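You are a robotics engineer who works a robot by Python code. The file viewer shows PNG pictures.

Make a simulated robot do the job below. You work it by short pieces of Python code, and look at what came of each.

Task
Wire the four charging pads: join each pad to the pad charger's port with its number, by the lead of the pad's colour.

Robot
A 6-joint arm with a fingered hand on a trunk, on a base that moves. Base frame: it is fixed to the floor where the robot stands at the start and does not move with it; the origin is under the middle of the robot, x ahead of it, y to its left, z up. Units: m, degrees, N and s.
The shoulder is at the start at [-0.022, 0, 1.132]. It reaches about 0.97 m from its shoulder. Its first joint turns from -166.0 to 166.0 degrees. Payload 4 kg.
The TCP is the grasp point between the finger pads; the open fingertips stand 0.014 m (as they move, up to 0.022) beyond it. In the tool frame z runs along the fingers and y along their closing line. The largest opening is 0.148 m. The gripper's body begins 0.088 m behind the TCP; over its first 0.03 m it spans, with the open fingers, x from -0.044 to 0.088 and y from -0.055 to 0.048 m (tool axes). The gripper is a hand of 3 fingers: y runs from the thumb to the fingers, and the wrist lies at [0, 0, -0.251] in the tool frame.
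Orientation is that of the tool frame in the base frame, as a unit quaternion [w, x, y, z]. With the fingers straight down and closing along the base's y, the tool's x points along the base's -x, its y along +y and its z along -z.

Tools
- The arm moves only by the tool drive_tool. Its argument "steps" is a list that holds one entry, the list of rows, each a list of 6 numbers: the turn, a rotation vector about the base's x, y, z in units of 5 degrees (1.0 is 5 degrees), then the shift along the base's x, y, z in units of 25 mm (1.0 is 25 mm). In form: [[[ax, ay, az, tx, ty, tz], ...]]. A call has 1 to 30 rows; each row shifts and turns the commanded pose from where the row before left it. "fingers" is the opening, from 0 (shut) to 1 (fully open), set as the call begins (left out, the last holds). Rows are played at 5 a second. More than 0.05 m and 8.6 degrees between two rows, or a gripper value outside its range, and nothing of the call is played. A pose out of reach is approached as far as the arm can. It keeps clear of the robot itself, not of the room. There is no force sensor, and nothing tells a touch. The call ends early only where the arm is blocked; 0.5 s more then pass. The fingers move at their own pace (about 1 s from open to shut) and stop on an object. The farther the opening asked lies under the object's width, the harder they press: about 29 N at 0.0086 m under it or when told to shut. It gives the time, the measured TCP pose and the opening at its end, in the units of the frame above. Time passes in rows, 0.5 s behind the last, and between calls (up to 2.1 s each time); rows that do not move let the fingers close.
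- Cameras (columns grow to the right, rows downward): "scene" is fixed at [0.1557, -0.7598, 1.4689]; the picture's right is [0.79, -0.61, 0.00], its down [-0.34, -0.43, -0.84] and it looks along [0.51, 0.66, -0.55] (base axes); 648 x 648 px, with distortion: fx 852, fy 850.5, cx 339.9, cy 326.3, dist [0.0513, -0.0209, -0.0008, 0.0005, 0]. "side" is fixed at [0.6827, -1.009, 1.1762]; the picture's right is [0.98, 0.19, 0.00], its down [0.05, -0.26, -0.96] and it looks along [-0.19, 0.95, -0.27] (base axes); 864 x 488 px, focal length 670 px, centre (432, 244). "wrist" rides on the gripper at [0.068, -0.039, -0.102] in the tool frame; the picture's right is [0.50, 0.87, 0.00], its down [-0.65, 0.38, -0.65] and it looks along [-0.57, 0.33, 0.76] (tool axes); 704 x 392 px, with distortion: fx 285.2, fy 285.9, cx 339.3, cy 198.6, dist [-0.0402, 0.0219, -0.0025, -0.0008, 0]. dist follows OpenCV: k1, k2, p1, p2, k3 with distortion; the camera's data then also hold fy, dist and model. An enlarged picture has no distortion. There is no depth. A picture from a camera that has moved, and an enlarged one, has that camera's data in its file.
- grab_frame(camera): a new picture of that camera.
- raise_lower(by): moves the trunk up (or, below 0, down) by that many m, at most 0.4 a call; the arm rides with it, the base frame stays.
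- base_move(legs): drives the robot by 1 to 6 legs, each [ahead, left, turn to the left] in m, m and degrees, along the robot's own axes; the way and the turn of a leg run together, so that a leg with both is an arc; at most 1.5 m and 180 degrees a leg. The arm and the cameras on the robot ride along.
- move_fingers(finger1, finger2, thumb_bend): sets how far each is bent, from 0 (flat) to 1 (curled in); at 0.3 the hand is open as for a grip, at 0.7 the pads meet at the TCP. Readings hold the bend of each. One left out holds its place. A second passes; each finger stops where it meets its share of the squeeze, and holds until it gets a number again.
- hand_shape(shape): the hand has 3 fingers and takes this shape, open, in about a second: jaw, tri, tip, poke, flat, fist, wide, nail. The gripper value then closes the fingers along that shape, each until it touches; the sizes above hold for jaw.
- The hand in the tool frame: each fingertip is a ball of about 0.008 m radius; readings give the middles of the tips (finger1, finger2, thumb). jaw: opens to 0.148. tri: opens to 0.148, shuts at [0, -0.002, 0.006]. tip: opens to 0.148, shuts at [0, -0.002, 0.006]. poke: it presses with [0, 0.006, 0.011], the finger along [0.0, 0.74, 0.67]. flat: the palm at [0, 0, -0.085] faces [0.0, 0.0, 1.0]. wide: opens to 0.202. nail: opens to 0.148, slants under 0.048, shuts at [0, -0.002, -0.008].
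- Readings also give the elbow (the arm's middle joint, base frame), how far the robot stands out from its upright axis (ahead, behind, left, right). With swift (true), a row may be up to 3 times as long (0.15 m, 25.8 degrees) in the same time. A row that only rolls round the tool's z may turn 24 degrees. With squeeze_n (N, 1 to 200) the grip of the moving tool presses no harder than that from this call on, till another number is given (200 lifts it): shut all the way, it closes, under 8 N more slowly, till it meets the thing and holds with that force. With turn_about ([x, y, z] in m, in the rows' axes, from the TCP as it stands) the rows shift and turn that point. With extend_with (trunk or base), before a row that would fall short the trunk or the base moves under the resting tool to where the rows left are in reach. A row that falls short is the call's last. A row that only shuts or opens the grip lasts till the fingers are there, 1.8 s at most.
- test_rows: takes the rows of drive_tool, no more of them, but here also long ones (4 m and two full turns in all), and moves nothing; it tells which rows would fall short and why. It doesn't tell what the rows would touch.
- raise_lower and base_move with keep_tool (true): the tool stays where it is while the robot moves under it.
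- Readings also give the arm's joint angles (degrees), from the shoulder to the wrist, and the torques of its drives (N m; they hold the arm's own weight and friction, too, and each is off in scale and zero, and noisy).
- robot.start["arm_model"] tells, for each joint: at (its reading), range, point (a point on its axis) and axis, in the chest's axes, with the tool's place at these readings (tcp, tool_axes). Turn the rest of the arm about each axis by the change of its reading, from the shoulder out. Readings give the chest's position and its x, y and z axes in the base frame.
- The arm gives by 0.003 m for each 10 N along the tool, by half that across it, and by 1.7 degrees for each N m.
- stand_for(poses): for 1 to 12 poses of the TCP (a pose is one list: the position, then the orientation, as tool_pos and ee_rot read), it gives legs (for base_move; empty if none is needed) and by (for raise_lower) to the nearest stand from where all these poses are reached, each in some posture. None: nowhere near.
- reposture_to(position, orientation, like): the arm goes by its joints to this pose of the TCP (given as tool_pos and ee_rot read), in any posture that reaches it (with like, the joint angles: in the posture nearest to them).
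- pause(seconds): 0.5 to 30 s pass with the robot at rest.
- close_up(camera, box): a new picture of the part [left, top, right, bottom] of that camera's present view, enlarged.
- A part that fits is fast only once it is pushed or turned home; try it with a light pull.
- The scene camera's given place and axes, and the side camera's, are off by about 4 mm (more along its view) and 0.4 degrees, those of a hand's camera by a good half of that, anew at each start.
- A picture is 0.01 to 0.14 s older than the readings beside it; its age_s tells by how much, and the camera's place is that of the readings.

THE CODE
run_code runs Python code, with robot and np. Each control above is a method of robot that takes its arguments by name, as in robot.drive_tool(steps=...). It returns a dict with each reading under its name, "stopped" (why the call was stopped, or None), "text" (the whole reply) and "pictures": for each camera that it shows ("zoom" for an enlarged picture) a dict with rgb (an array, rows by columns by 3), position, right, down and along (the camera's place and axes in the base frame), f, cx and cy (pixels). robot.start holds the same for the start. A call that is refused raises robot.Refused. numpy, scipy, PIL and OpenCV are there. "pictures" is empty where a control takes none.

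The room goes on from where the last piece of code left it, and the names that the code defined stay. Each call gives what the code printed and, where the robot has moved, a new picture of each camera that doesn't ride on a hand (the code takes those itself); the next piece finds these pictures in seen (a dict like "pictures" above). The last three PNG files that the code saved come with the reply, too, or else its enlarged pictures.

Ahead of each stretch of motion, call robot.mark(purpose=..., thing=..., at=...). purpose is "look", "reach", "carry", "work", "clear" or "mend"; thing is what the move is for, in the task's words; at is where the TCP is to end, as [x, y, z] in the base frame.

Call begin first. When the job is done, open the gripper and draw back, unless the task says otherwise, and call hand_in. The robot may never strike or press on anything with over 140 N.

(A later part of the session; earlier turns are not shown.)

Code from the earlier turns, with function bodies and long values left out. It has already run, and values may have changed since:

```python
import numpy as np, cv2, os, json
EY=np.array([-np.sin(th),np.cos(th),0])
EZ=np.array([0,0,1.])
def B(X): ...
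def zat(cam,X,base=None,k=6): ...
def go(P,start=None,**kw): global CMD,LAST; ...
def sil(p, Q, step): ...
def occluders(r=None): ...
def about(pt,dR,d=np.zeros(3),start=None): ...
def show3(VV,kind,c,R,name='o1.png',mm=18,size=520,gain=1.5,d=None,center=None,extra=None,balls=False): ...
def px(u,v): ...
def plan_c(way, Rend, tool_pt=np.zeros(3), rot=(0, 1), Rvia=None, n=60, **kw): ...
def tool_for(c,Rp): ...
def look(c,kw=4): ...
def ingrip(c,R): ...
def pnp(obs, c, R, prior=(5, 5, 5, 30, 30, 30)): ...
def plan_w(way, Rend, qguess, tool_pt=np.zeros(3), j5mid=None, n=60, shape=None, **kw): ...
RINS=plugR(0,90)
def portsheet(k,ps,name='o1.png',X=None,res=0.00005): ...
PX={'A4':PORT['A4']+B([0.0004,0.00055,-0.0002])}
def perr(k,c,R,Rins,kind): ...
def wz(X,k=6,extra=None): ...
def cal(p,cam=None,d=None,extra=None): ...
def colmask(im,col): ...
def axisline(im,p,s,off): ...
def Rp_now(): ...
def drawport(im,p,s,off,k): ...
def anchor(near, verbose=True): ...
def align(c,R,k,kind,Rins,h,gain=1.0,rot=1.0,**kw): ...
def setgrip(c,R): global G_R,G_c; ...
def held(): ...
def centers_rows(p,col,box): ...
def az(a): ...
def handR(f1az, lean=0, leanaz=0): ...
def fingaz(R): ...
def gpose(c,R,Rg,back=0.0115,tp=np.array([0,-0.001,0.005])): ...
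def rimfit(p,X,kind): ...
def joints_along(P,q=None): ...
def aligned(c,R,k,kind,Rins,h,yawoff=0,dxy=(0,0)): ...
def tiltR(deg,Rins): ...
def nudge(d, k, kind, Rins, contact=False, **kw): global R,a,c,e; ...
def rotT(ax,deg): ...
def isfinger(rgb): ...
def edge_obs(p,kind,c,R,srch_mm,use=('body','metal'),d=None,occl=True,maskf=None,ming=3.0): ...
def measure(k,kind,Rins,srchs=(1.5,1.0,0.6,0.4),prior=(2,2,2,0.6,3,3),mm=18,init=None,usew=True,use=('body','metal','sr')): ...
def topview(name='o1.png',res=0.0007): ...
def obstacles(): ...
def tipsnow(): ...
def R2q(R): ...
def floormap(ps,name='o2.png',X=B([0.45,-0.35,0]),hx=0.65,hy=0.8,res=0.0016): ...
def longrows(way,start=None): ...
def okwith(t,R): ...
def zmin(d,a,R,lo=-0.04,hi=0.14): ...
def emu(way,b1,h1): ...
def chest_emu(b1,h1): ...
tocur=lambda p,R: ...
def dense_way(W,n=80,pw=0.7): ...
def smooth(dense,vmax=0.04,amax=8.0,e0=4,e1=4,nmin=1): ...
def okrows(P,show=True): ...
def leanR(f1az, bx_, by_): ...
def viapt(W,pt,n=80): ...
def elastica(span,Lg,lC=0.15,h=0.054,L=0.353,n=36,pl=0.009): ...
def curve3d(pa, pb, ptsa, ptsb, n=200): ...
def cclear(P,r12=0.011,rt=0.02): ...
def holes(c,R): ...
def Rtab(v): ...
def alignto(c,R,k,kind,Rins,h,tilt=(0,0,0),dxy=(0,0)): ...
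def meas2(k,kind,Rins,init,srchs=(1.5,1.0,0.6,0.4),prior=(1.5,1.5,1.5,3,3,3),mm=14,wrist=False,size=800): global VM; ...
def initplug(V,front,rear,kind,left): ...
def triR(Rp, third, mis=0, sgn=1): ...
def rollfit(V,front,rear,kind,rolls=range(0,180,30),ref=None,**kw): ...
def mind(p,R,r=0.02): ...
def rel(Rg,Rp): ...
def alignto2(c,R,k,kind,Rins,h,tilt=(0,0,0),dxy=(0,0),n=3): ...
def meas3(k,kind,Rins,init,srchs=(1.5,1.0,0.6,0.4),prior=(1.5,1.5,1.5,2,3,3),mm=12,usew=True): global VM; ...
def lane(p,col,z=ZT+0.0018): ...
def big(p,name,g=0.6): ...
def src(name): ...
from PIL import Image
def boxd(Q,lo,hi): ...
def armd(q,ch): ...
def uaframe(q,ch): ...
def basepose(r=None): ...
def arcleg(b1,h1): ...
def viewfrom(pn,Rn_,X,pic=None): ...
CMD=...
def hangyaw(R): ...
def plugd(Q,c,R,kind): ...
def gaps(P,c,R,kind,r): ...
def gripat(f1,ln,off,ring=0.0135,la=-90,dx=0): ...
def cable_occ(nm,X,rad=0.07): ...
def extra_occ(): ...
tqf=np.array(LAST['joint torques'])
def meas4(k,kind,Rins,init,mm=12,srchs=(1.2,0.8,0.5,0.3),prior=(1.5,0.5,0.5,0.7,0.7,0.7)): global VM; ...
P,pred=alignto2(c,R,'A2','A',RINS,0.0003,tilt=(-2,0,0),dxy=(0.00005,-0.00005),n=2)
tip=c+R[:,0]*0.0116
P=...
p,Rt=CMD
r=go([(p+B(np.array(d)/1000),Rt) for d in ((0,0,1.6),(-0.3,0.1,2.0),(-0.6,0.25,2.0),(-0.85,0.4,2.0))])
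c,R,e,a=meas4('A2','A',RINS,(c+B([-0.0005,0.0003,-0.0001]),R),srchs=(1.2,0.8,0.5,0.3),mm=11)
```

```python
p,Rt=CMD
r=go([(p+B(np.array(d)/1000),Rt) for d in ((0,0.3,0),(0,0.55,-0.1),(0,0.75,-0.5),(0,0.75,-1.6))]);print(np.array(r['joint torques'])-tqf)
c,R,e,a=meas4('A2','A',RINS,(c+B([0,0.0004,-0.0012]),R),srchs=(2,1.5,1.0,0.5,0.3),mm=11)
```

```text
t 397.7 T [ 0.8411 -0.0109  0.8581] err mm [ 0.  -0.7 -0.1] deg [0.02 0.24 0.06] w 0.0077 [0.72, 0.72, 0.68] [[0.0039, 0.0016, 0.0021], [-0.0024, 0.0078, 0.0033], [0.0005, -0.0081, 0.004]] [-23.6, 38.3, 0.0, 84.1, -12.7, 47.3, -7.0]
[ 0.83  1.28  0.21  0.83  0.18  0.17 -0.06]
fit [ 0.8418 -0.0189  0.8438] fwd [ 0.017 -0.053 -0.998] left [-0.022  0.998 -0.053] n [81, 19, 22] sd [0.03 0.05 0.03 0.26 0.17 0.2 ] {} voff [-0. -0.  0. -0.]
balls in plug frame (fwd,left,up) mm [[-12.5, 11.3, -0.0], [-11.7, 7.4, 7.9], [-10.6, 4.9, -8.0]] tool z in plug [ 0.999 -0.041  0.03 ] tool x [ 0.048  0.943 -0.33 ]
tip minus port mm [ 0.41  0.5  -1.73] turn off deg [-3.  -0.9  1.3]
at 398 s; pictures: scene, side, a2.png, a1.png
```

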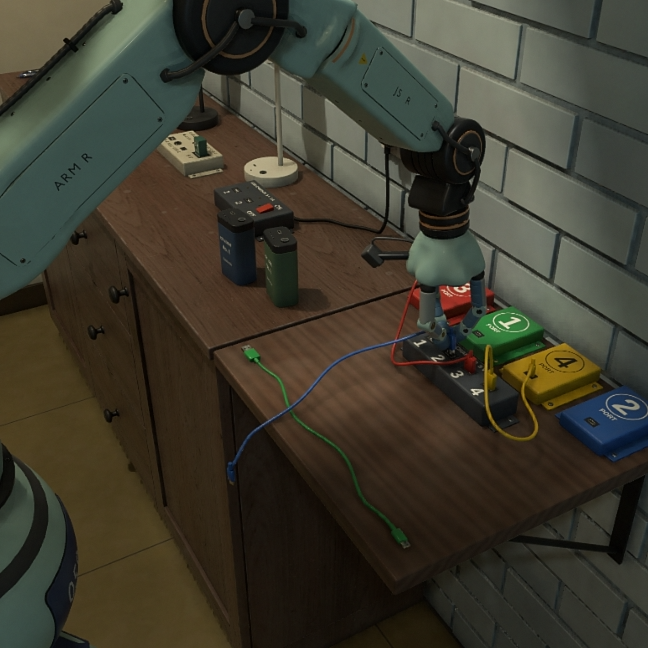

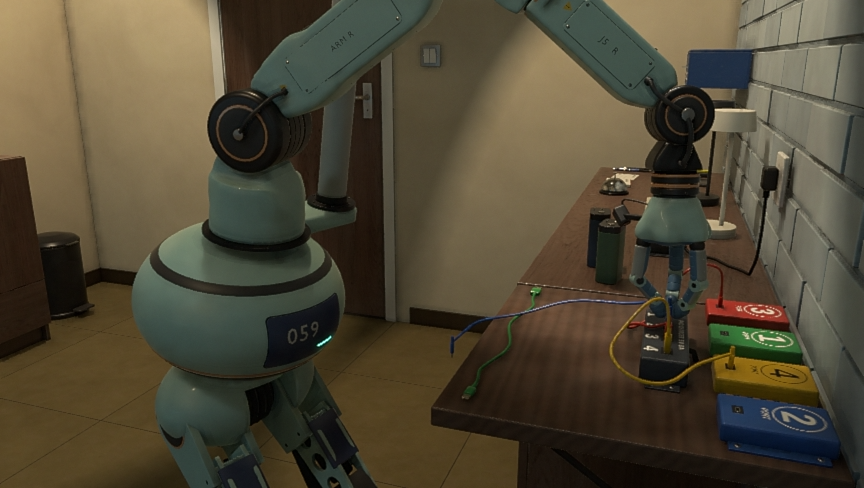

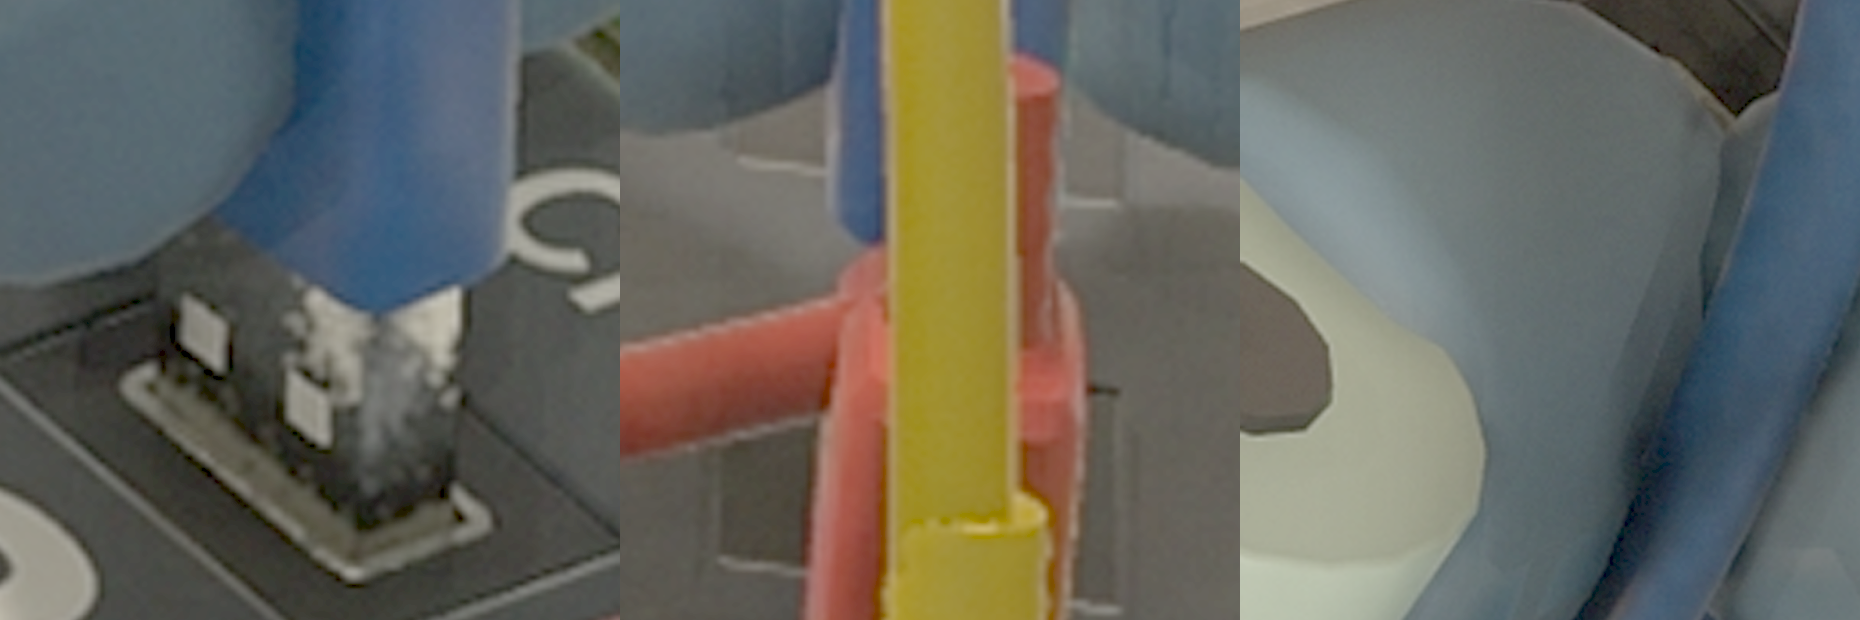

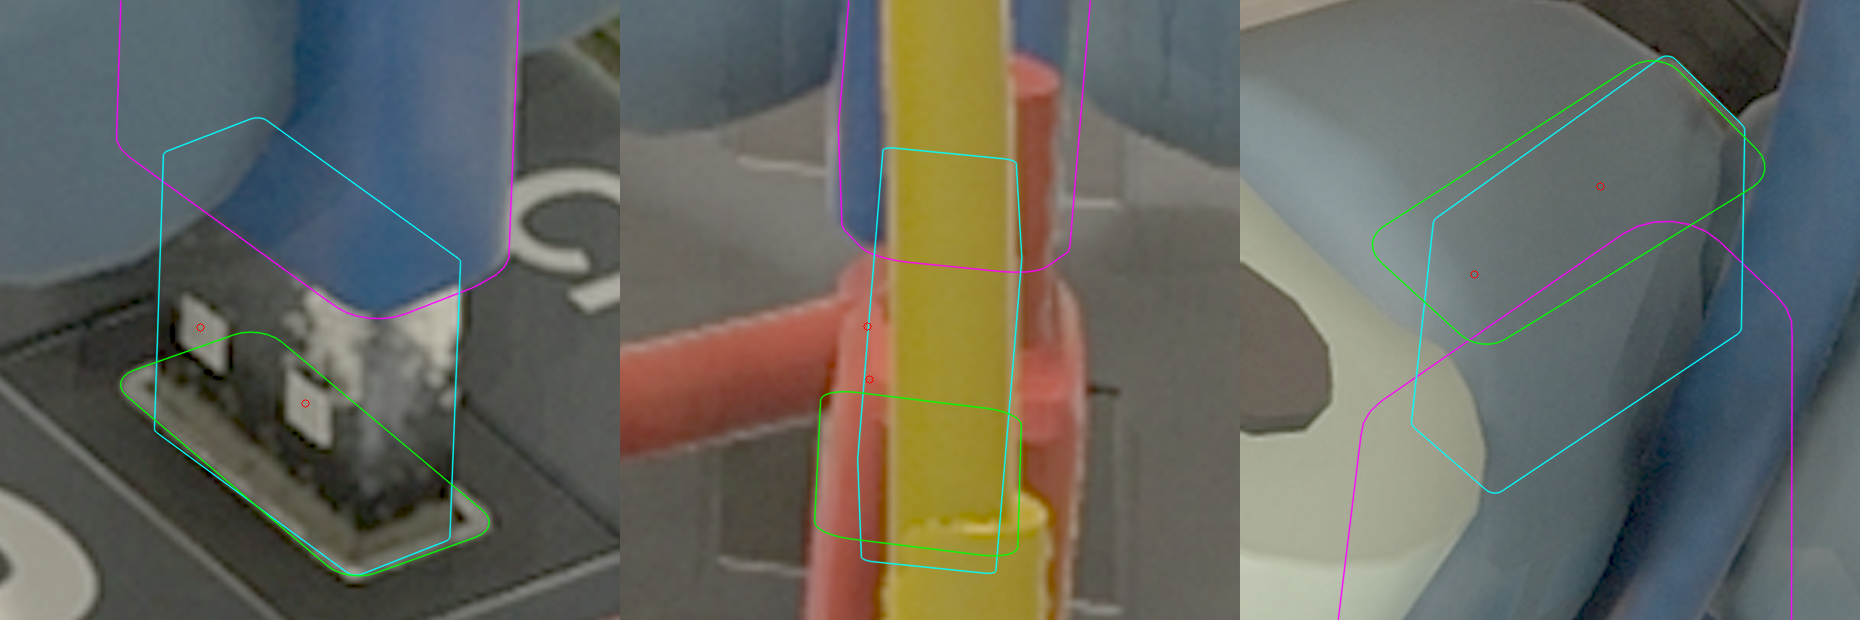

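```python
import linecache
ks=sorted([k for k in linecache.cache if k.startswith('code')], key=lambda s:int(''.join(ch for ch in s if ch.isdigit()) or 0))
def src(f):
    try:
        co=f.__code__; L=linecache.cache[co.co_filename][2]
        i=co.co_firstlineno-1; out=[L[i]]
        for l in L[i+1:]:
            if l.strip() and not l.startswith((' ','\t')): break
            out.append(l)
        return ''.join(out)
    except Exception as ex: return 'ERR %s'%ex
for n in ['pose','tips','tipsnow','go','dense_way','viapt','smooth','line','about','okrows','joints_along','clear','cclear','mind','gaps','gripat','hangyaw','az','handR','triR','rel','fingaz','plugR','Rtab','setgrip','held','tool_for','alignto2','meas4','perr','ingrip']:
    print(src(globals()[n]))
```

```text
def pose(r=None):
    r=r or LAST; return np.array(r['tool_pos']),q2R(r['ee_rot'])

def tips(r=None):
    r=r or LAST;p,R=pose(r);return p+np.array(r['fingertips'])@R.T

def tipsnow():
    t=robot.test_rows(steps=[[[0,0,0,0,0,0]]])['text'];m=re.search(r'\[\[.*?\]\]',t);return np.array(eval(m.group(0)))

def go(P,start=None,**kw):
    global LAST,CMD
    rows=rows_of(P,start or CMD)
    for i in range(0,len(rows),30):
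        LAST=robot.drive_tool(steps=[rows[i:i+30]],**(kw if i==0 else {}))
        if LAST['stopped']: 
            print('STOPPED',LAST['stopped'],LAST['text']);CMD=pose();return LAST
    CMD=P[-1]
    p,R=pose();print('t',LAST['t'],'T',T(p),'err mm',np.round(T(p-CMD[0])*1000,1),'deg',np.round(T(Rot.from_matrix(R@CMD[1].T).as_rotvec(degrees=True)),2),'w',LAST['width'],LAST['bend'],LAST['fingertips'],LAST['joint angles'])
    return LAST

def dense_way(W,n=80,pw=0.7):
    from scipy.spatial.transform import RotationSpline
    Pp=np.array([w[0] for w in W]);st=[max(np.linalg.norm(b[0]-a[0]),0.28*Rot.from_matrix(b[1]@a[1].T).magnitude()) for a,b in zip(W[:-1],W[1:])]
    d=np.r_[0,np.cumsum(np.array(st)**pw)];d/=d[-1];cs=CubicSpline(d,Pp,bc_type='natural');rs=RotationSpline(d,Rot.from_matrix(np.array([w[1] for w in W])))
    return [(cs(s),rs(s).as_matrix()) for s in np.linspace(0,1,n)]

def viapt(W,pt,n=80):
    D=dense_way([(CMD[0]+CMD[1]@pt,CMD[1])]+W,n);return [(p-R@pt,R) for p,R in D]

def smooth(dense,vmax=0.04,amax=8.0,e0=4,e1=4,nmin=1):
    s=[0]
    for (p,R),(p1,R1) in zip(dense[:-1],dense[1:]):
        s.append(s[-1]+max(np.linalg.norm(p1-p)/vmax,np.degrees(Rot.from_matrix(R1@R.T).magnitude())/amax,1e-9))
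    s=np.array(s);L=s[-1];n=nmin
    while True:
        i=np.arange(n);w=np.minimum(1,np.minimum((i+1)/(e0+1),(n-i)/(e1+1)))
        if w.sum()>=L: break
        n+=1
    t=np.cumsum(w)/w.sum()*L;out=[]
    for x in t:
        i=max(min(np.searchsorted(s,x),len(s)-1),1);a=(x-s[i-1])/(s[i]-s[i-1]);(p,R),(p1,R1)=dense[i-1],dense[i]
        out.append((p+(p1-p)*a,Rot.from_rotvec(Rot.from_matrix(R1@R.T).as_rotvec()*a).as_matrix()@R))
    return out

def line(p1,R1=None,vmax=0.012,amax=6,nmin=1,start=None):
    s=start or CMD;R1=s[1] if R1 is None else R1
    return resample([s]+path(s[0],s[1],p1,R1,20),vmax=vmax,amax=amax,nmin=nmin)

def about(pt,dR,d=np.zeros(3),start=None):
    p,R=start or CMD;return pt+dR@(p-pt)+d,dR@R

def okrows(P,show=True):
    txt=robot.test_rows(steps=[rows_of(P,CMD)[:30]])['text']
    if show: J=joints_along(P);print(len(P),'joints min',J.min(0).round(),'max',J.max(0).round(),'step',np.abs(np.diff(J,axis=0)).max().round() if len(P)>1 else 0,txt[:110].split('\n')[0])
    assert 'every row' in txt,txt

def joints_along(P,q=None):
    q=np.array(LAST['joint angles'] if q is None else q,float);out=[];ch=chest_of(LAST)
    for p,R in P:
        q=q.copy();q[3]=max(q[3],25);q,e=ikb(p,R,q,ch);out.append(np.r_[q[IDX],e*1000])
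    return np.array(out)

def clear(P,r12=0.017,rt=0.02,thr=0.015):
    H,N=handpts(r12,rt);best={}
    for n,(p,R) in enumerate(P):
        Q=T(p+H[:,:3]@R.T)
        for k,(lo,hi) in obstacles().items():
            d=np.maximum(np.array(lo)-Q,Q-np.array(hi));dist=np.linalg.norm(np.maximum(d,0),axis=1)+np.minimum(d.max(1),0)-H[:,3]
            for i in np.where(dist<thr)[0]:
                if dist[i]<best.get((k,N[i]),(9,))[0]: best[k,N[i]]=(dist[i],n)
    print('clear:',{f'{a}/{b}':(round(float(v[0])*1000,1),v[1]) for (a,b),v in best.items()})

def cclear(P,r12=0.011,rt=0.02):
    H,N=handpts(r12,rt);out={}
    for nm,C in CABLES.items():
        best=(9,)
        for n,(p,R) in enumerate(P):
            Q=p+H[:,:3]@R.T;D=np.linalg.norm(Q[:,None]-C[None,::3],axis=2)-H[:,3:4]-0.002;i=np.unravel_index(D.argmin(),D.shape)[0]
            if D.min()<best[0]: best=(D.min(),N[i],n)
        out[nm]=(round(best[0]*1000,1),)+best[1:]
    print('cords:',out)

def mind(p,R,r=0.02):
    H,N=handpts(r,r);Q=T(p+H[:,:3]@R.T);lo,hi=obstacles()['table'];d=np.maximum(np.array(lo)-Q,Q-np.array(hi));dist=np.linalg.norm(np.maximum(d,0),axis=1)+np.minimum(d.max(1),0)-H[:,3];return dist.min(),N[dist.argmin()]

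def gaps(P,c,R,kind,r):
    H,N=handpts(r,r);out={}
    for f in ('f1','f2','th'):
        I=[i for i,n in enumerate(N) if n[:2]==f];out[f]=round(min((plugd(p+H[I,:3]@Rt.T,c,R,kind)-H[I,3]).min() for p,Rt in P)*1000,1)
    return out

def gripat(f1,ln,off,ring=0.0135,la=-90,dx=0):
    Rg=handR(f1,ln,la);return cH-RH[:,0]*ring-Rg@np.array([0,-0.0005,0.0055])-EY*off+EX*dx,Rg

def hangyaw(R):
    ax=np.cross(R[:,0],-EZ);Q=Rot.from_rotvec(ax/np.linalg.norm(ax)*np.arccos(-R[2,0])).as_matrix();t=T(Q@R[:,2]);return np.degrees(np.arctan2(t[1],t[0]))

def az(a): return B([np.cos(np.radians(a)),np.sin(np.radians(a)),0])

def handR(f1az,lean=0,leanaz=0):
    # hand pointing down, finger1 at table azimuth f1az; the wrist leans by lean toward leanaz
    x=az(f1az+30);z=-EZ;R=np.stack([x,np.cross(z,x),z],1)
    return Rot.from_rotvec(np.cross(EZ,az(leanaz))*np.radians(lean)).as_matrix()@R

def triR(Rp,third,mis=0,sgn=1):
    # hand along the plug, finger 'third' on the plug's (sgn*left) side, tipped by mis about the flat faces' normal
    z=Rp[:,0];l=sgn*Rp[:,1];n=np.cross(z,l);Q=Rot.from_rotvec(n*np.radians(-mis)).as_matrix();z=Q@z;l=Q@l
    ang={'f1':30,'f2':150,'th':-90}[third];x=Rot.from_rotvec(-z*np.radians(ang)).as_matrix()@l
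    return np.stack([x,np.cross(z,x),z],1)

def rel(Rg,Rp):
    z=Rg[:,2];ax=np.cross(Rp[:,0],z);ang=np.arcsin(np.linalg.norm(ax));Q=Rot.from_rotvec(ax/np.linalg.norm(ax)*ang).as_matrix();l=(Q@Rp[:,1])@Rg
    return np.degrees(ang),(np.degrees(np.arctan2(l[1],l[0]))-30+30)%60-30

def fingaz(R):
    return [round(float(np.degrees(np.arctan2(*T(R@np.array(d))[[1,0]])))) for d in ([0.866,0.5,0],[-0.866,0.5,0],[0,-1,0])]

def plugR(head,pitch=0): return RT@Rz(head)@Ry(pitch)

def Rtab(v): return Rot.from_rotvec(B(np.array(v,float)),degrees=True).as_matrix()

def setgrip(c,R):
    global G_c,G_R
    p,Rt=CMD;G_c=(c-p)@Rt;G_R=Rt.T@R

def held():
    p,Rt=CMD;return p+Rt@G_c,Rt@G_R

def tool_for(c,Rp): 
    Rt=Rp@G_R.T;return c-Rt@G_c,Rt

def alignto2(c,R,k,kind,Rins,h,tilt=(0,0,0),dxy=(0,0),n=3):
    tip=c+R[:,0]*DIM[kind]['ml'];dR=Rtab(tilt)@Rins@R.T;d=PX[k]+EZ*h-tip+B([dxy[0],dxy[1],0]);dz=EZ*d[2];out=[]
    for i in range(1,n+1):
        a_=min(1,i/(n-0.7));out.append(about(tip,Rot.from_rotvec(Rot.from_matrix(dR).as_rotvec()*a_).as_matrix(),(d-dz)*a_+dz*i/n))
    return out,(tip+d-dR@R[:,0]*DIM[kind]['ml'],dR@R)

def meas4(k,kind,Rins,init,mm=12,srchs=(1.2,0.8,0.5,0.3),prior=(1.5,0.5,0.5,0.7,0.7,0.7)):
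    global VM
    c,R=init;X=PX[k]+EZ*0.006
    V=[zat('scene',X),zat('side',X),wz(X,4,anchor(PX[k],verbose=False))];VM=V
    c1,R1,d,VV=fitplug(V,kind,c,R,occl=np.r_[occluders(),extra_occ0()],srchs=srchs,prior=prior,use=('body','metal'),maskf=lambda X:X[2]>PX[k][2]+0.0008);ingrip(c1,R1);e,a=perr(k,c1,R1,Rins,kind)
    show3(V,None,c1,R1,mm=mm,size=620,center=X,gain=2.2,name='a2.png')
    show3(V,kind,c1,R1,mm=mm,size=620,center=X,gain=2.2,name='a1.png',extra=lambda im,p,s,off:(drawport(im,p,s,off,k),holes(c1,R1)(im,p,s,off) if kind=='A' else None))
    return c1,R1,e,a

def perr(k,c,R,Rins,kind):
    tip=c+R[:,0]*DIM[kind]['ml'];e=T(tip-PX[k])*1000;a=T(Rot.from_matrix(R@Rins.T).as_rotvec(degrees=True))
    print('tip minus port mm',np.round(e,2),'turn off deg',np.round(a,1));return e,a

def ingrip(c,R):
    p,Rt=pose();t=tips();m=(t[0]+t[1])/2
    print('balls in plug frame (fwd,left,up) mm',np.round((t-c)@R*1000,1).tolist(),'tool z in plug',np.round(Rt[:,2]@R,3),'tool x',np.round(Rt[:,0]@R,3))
at 398 s; pictures: none, as the robot has not moved
```

```python
p,Rt=CMD
r=go([(p+B(np.array(d)/1000),Rt) for d in ((0,-0.3,-1.3),(-0.1,-0.8,-3.0),(-0.2,-1.2,-5.0),(-0.2,-1.3,-7.0))]);print(np.array(r['joint torques'])-tqf)
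c,R,e,a=meas4('A2','A',RINS,(PX['A2']+EZ*0.0045,Rtab((-1.5,0,0))@RINS),srchs=(3,2,1.5,1.0,0.5,0.3),prior=(2.5,0.5,0.5,0.7,0.7,0.7))
```

```text
t 398.9 T [ 0.8417 -0.0125  0.8543] err mm [ 0.8 -0.9  3.1] deg [0.06 0.08 0.06] w 0.0077 [0.72, 0.72, 0.68] [[0.0039, 0.0016, 0.0021], [-0.0019, 0.0064, 0.0024], [0.0005, -0.0081, 0.004]] [-23.5, 38.7, 0.0, 84.2, -12.8, 46.6, -7.0]
[ 0.46  3.77 -0.12  1.44 -0.1   0.14  0.04]
fit [ 0.842  -0.0193  0.8393] fwd [-0.001 -0.032 -0.999] left [ 0.004  0.999 -0.032] n [64, 5, 13] sd [0.03 0.08 0.06 0.45 0.24 0.31] {} voff [-0. -0.  0. -0.]
balls in plug frame (fwd,left,up) mm [[-12.9, 10.5, -0.2], [-13.2, 6.7, 6.4], [-11.0, 3.7, -7.9]] tool z in plug [ 0.997 -0.06   0.051] tool x [ 0.074  0.933 -0.353]
tip minus port mm [ 0.46  0.33 -6.24] turn off deg [-1.9  0.1 -0.2]
at 399 s; pictures: scene, side, a2.png, a1.png
```

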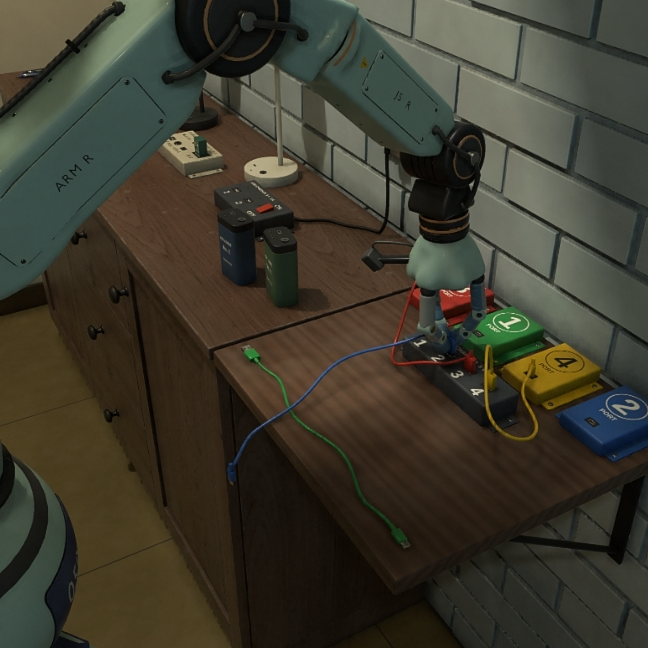

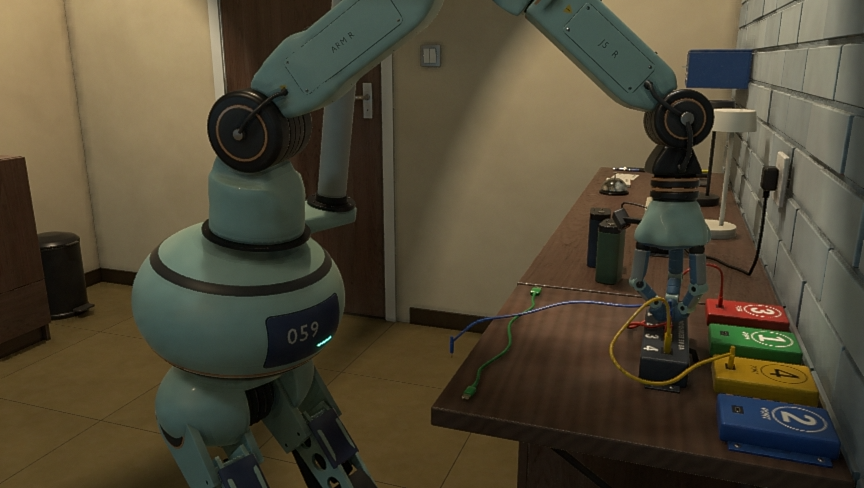

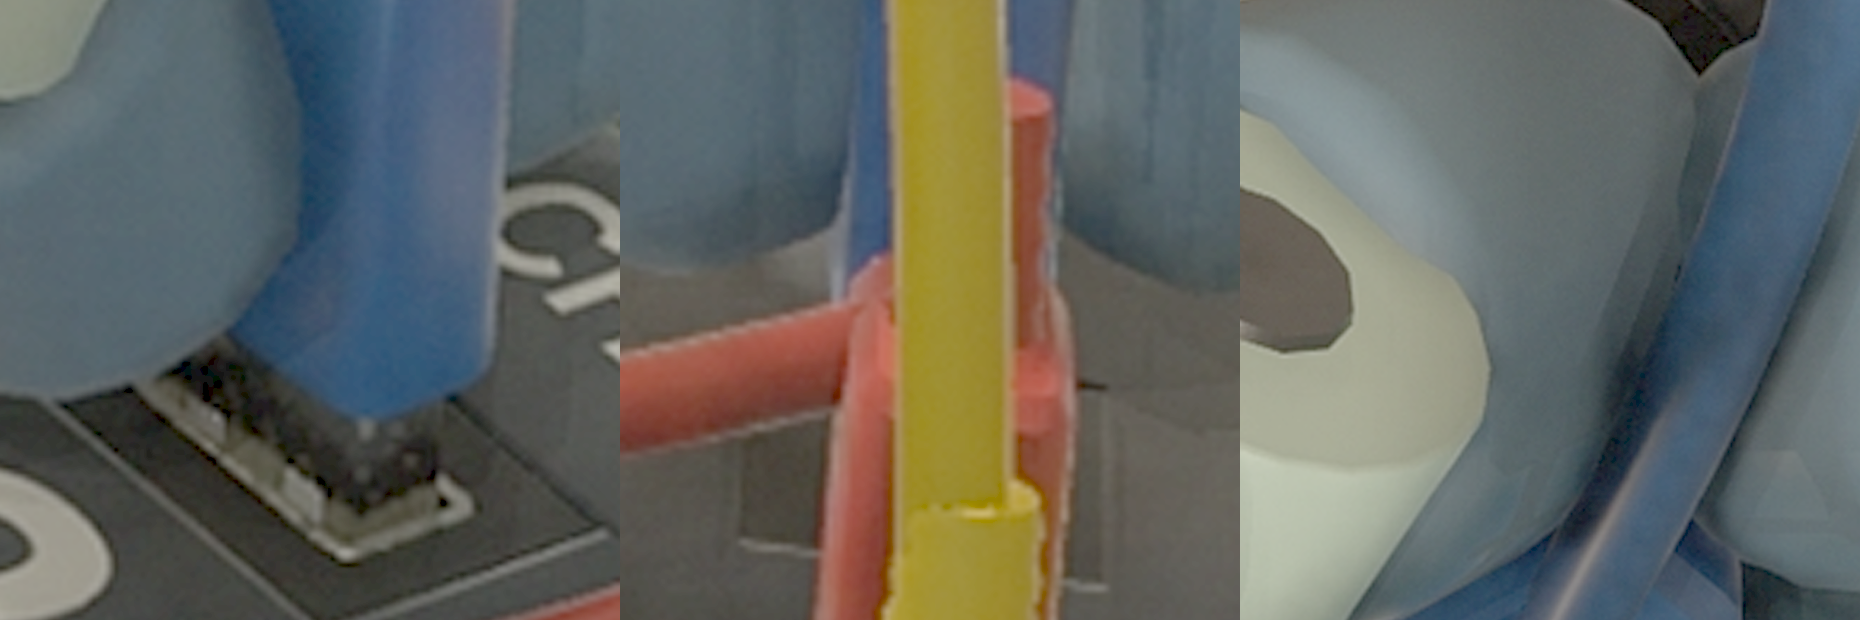

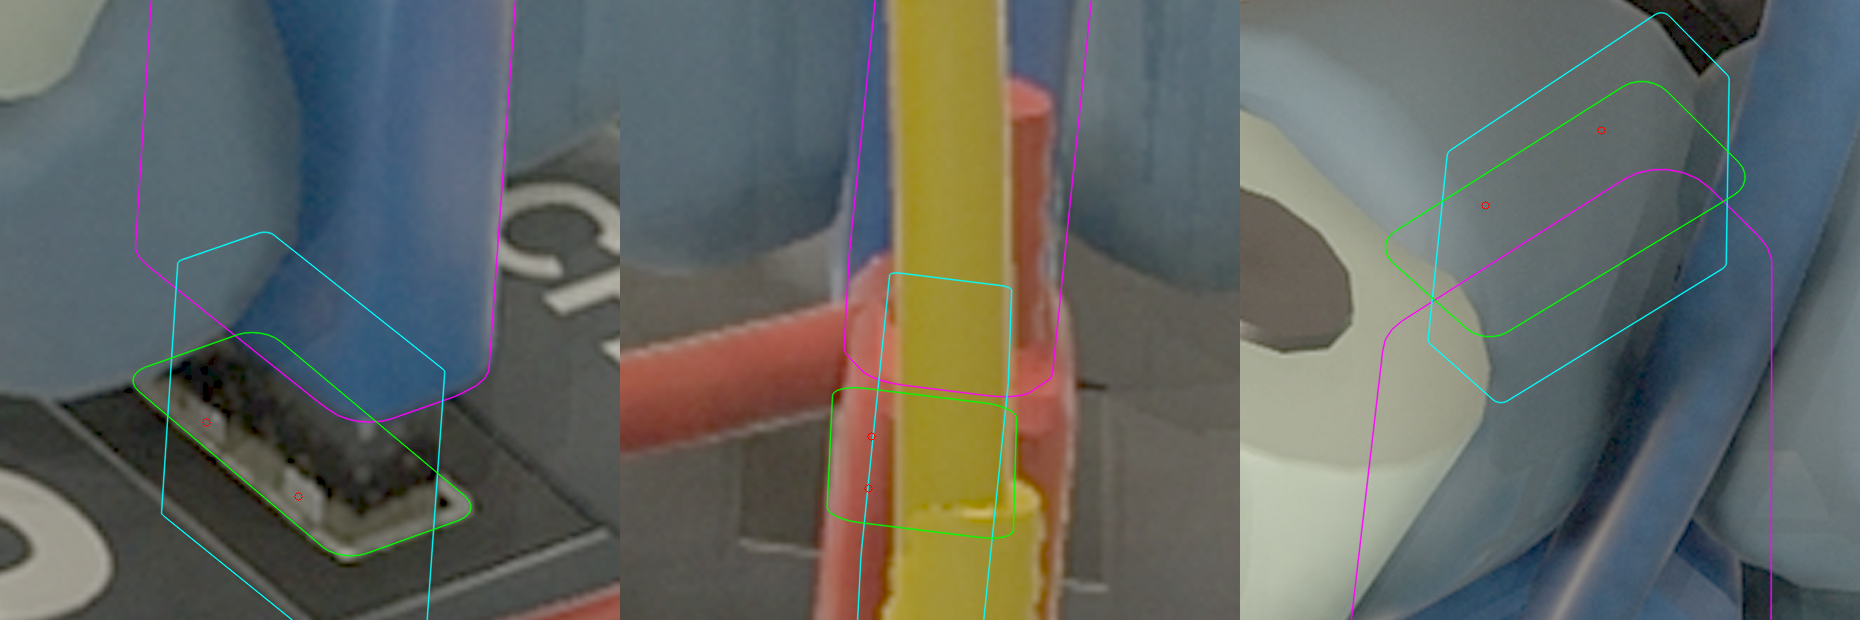

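```python
p,Rt=CMD
r=go([(p+B(np.array(d)/1000),Rt) for d in ((-0.1,-0.3,-2),(-0.2,-0.6,-4.2),(-0.3,-0.8,-6.4),(-0.3,-0.8,-8.2))]);print(np.array(r['joint torques'])-tqf)
c,R,e,a=meas4('A2','A',RINS,(PX['A2']+EZ*0.0005+B([0.0003,0.0002,0]),Rtab((-0.7,0,0))@RINS),srchs=(2,1.5,1.0,0.5,0.3),prior=(2.5,0.5,0.5,0.7,0.7,0.7))
```

```text
t 400.2 T [ 0.8397 -0.011   0.8474] err mm [-0.9  1.3  4.4] deg [0.06 0.08 0.06] w 0.008 [0.73, 0.72, 0.68] [[0.0039, 0.0008, 0.0006], [-0.002, 0.0079, 0.0029], [0.0005, -0.0081, 0.004]] [-23.4, 39.3, 0.0, 84.2, -12.9, 46.0, -6.9]
[ 2.92  5.83 -0.11  2.54 -0.44 -0.02  0.01]
fit [ 0.8417 -0.02    0.8346] fwd [ 0.002 -0.    -1.   ] left [ 0.005  1.    -0.   ] n [67, 2, 39] sd [0.03 0.09 0.08 0.3  0.28 0.32] {} voff [ 0.  0. -0.  0.]
balls in plug frame (fwd,left,up) mm [[-11.8, 12.9, -2.6], [-10.2, 9.7, 6.2], [-8.7, 6.2, -9.5]] tool z in plug [ 0.995 -0.092  0.048] tool x [ 0.103  0.929 -0.354]
tip minus port mm [  0.11  -0.03 -10.89] turn off deg [-0.  -0.1 -0.3]
at 400 s; pictures: scene, side, a2.png, a1.png
```

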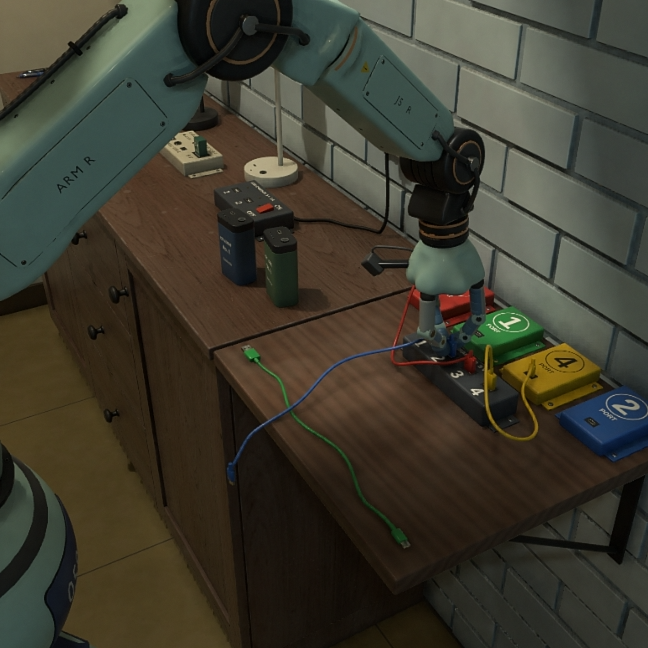

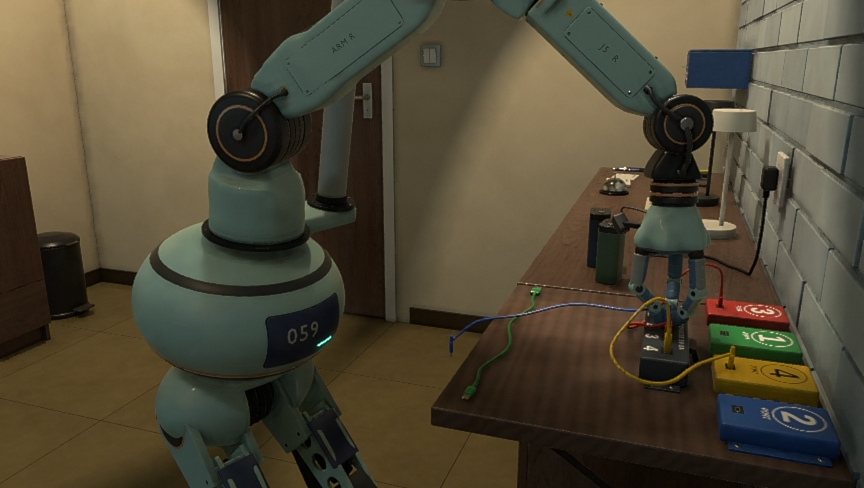

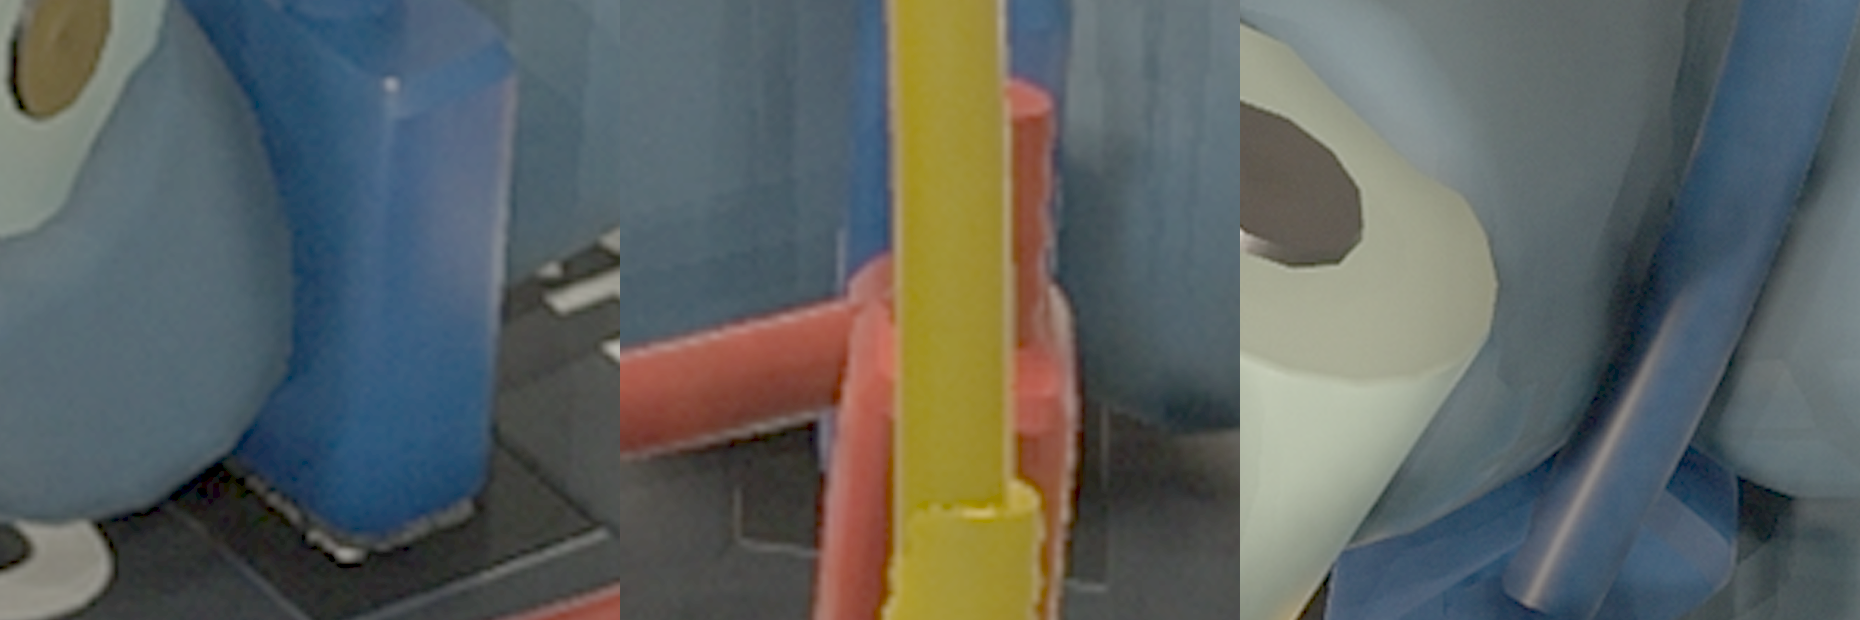

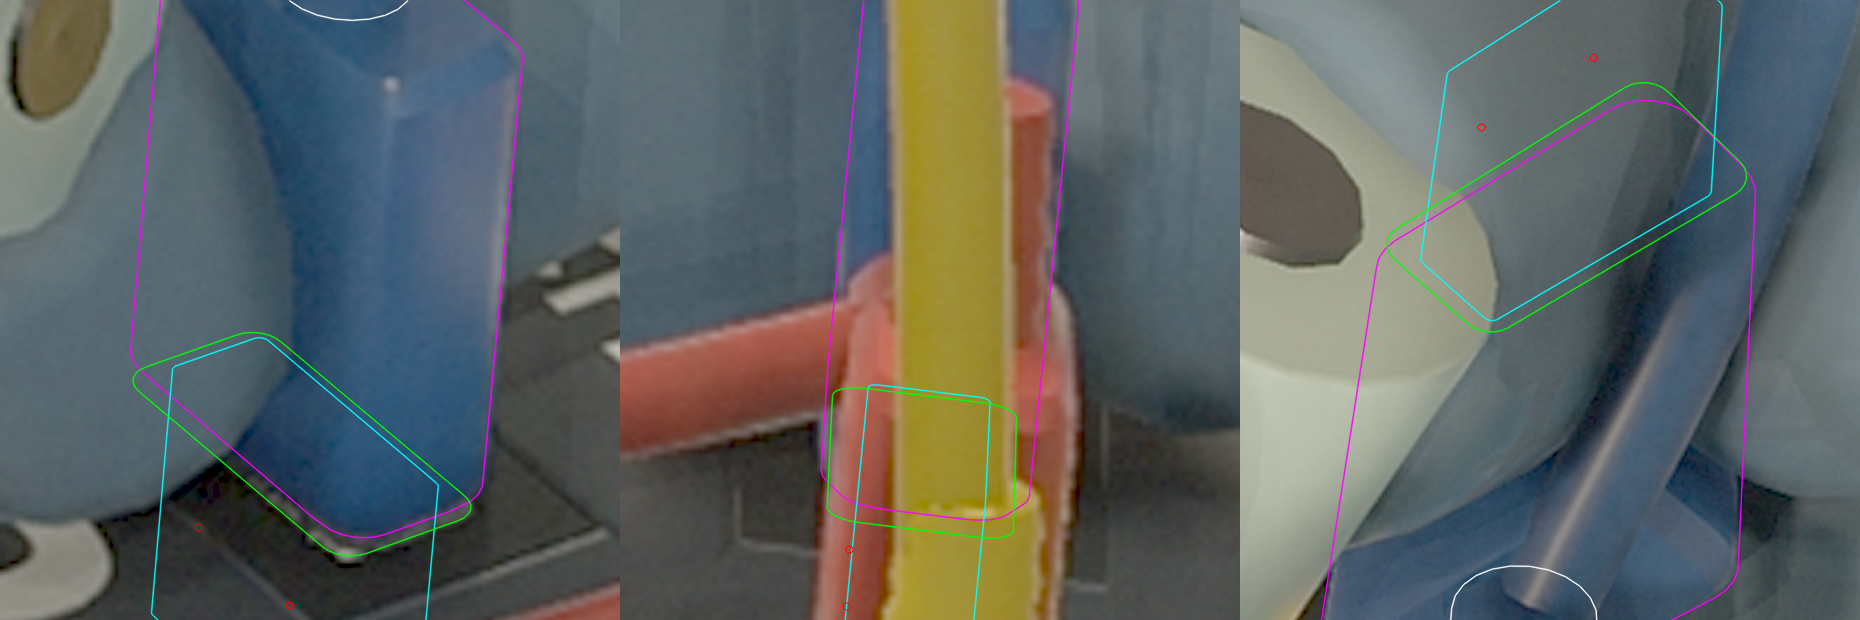

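```python
p,Rt=CMD
r=go([(p+B(np.array(d)/1000),Rt) for d in ((0,0,-1.3),(0,0,-2.6))]);print(np.array(r['joint torques'])-tqf)
c,R,e,a=meas4('A2','A',RINS,(PX['A2']+EZ*0.0003,RINS),srchs=(1.0,0.7,0.5,0.3),prior=(2.5,0.3,0.3,0.5,0.5,0.5))
V=[zat('scene',PX['A2']-EY*0.02+EZ*0.01)];show3(V,None,c,R,mm=40,size=1000,gain=2.2,name='a1.png',center=PX['A2']-EY*0.03+EZ*0.008)
```

```text
t 400.9 T [ 0.8395 -0.0113  0.8469] err mm [-1.1  1.1  6.5] deg [-0.04  0.14  0.06] w 0.0087 [0.73, 0.72, 0.68] [[0.0039, 0.0008, 0.0006], [-0.0006, 0.008, 0.0021], [-0.0005, -0.0075, 0.0033]] [-23.4, 39.4, 0.0, 84.2, -12.9, 45.9, -6.9]
[ 3.09  9.01  0.09  3.55 -0.19 -0.18 -0.04]
fit [ 0.8417 -0.0202  0.8342] fwd [ 0.002  0.003 -1.   ] left [0.003 1.    0.003] n [60, 2, 34] sd [0.03 0.08 0.07 0.3  0.24 0.27] {} voff [0. 0. 0. 0.]
balls in plug frame (fwd,left,up) mm [[-11.6, 12.9, -2.8], [-10.7, 11.1, 5.6], [-9.3, 5.6, -8.8]] tool z in plug [ 0.994 -0.097  0.047] tool x [ 0.107  0.93  -0.352]
tip minus port mm [  0.13  -0.17 -11.27] turn off deg [ 0.2 -0.1 -0.2]
at 401 s; pictures: scene, side, a2.png, a1.png
```

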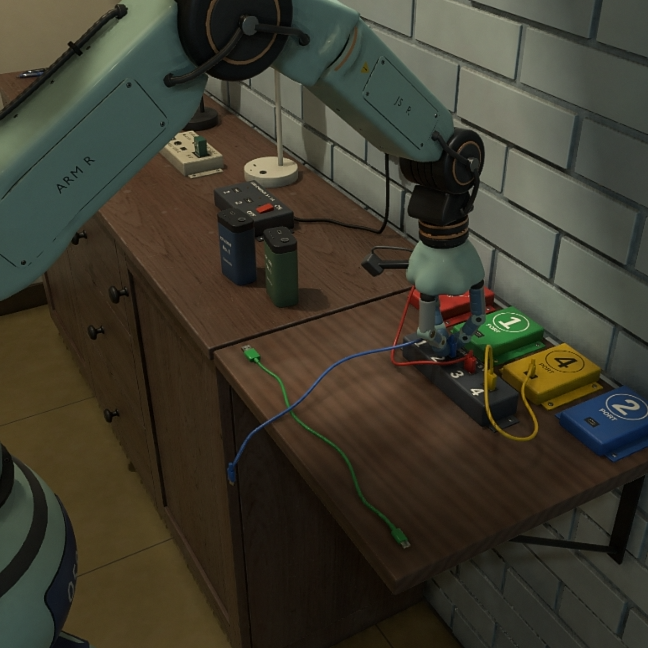

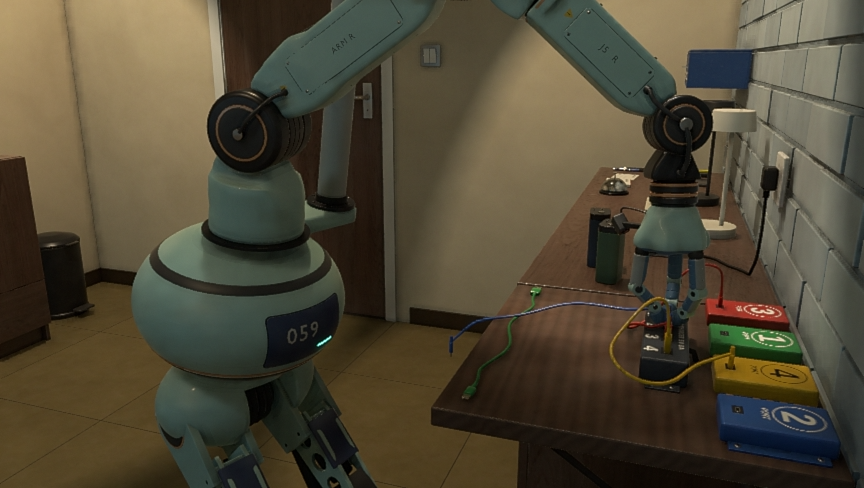

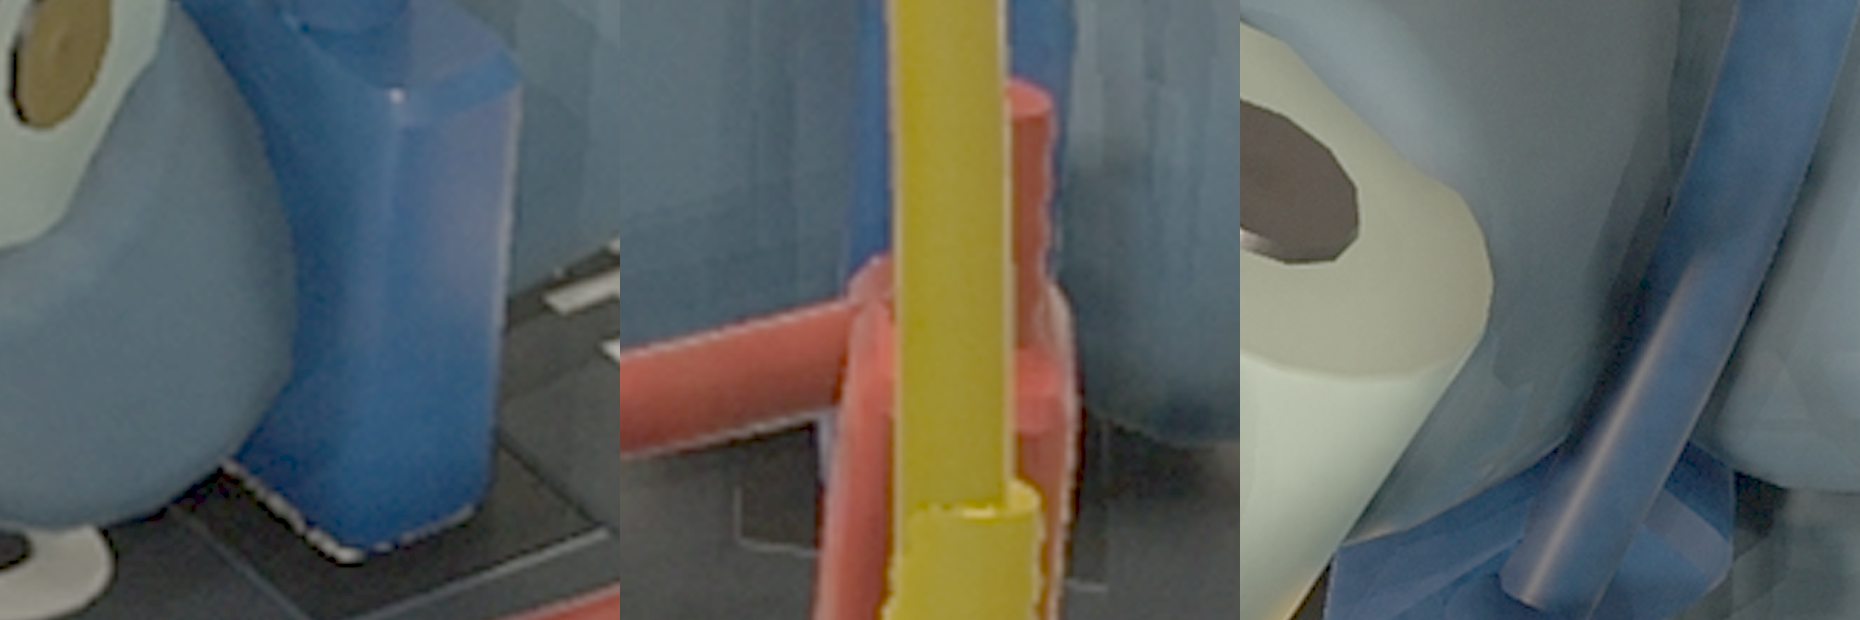

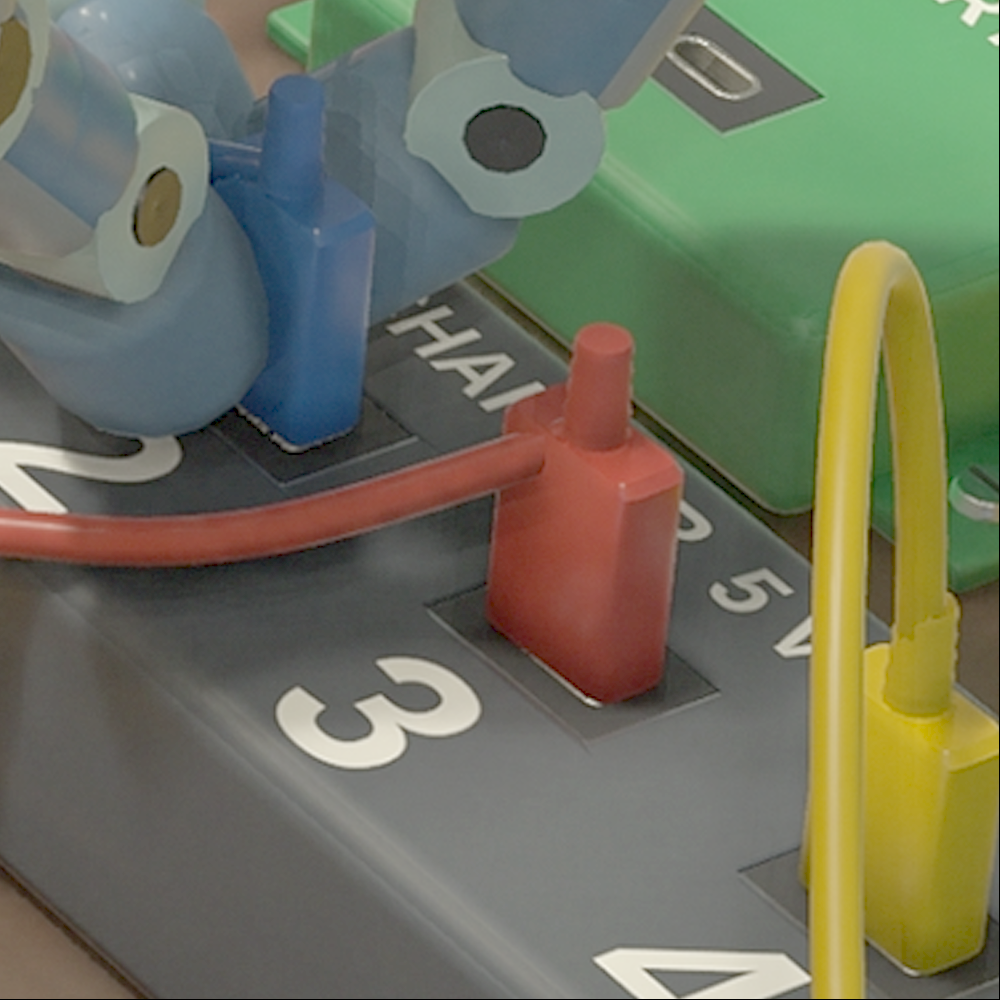

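```python
p,Rt=CMD
r=go([(p+B(np.array(d)/1000),Rt) for d in ((0.1,0.2,-1.0),(0.2,0.4,-2.0))]);print(np.array(r['joint torques'])-tqf)
c,R,e,a=meas4('A2','A',RINS,(PX['A2']+EZ*0.0002,RINS),srchs=(1.0,0.7,0.5,0.3),prior=(2.5,0.3,0.3,0.5,0.5,0.5))
V=[zat('scene',PX[k]+EZ*0.002) for k in ('A2','A3','A4')]
ims=[]
for v,k in zip(V,('A2','A3','A4')):
    show3([v],None,c,R,mm=9,size=600,gain=2.4,name='tmp.png',center=PX[k]+EZ*0.001);ims.append(np.array(Image.open('tmp.png')))
Image.fromarray(np.concatenate(ims,1)).save('a1.png')
```

```text
t 401.8 T [ 0.8393 -0.0118  0.845 ] err mm [-1.5  0.1  6.6] deg [0.01 0.25 0.22] w 0.0089 [0.73, 0.73, 0.68] [[0.0049, 0.0006, 0.0006], [0.0025, 0.0078, 0.0011], [0.0003, -0.0062, 0.0021]] [-23.4, 39.4, 0.0, 84.4, -12.9, 45.9, -6.9]
[ 1.2  10.27  0.2   3.48  0.22 -0.61  0.  ]
fit [ 0.8416 -0.0204  0.8336] fwd [ 0. -0. -1.] left [-0.006  1.    -0.   ] n [58, 4, 30] sd [0.03 0.08 0.07 0.31 0.25 0.28] {} voff [ 0.  0. -0. -0.]
balls in plug frame (fwd,left,up) mm [[-10.3, 13.3, -3.4], [-10.1, 13.6, 4.2], [-9.2, 6.5, -8.1]] tool z in plug [ 0.995 -0.093  0.047] tool x [ 0.103  0.932 -0.346]
tip minus port mm [  0.04  -0.38 -11.9 ] turn off deg [-0.  -0.   0.4]
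at 402 s; pictures: scene, side, a2.png, tmp.png, a1.png
```

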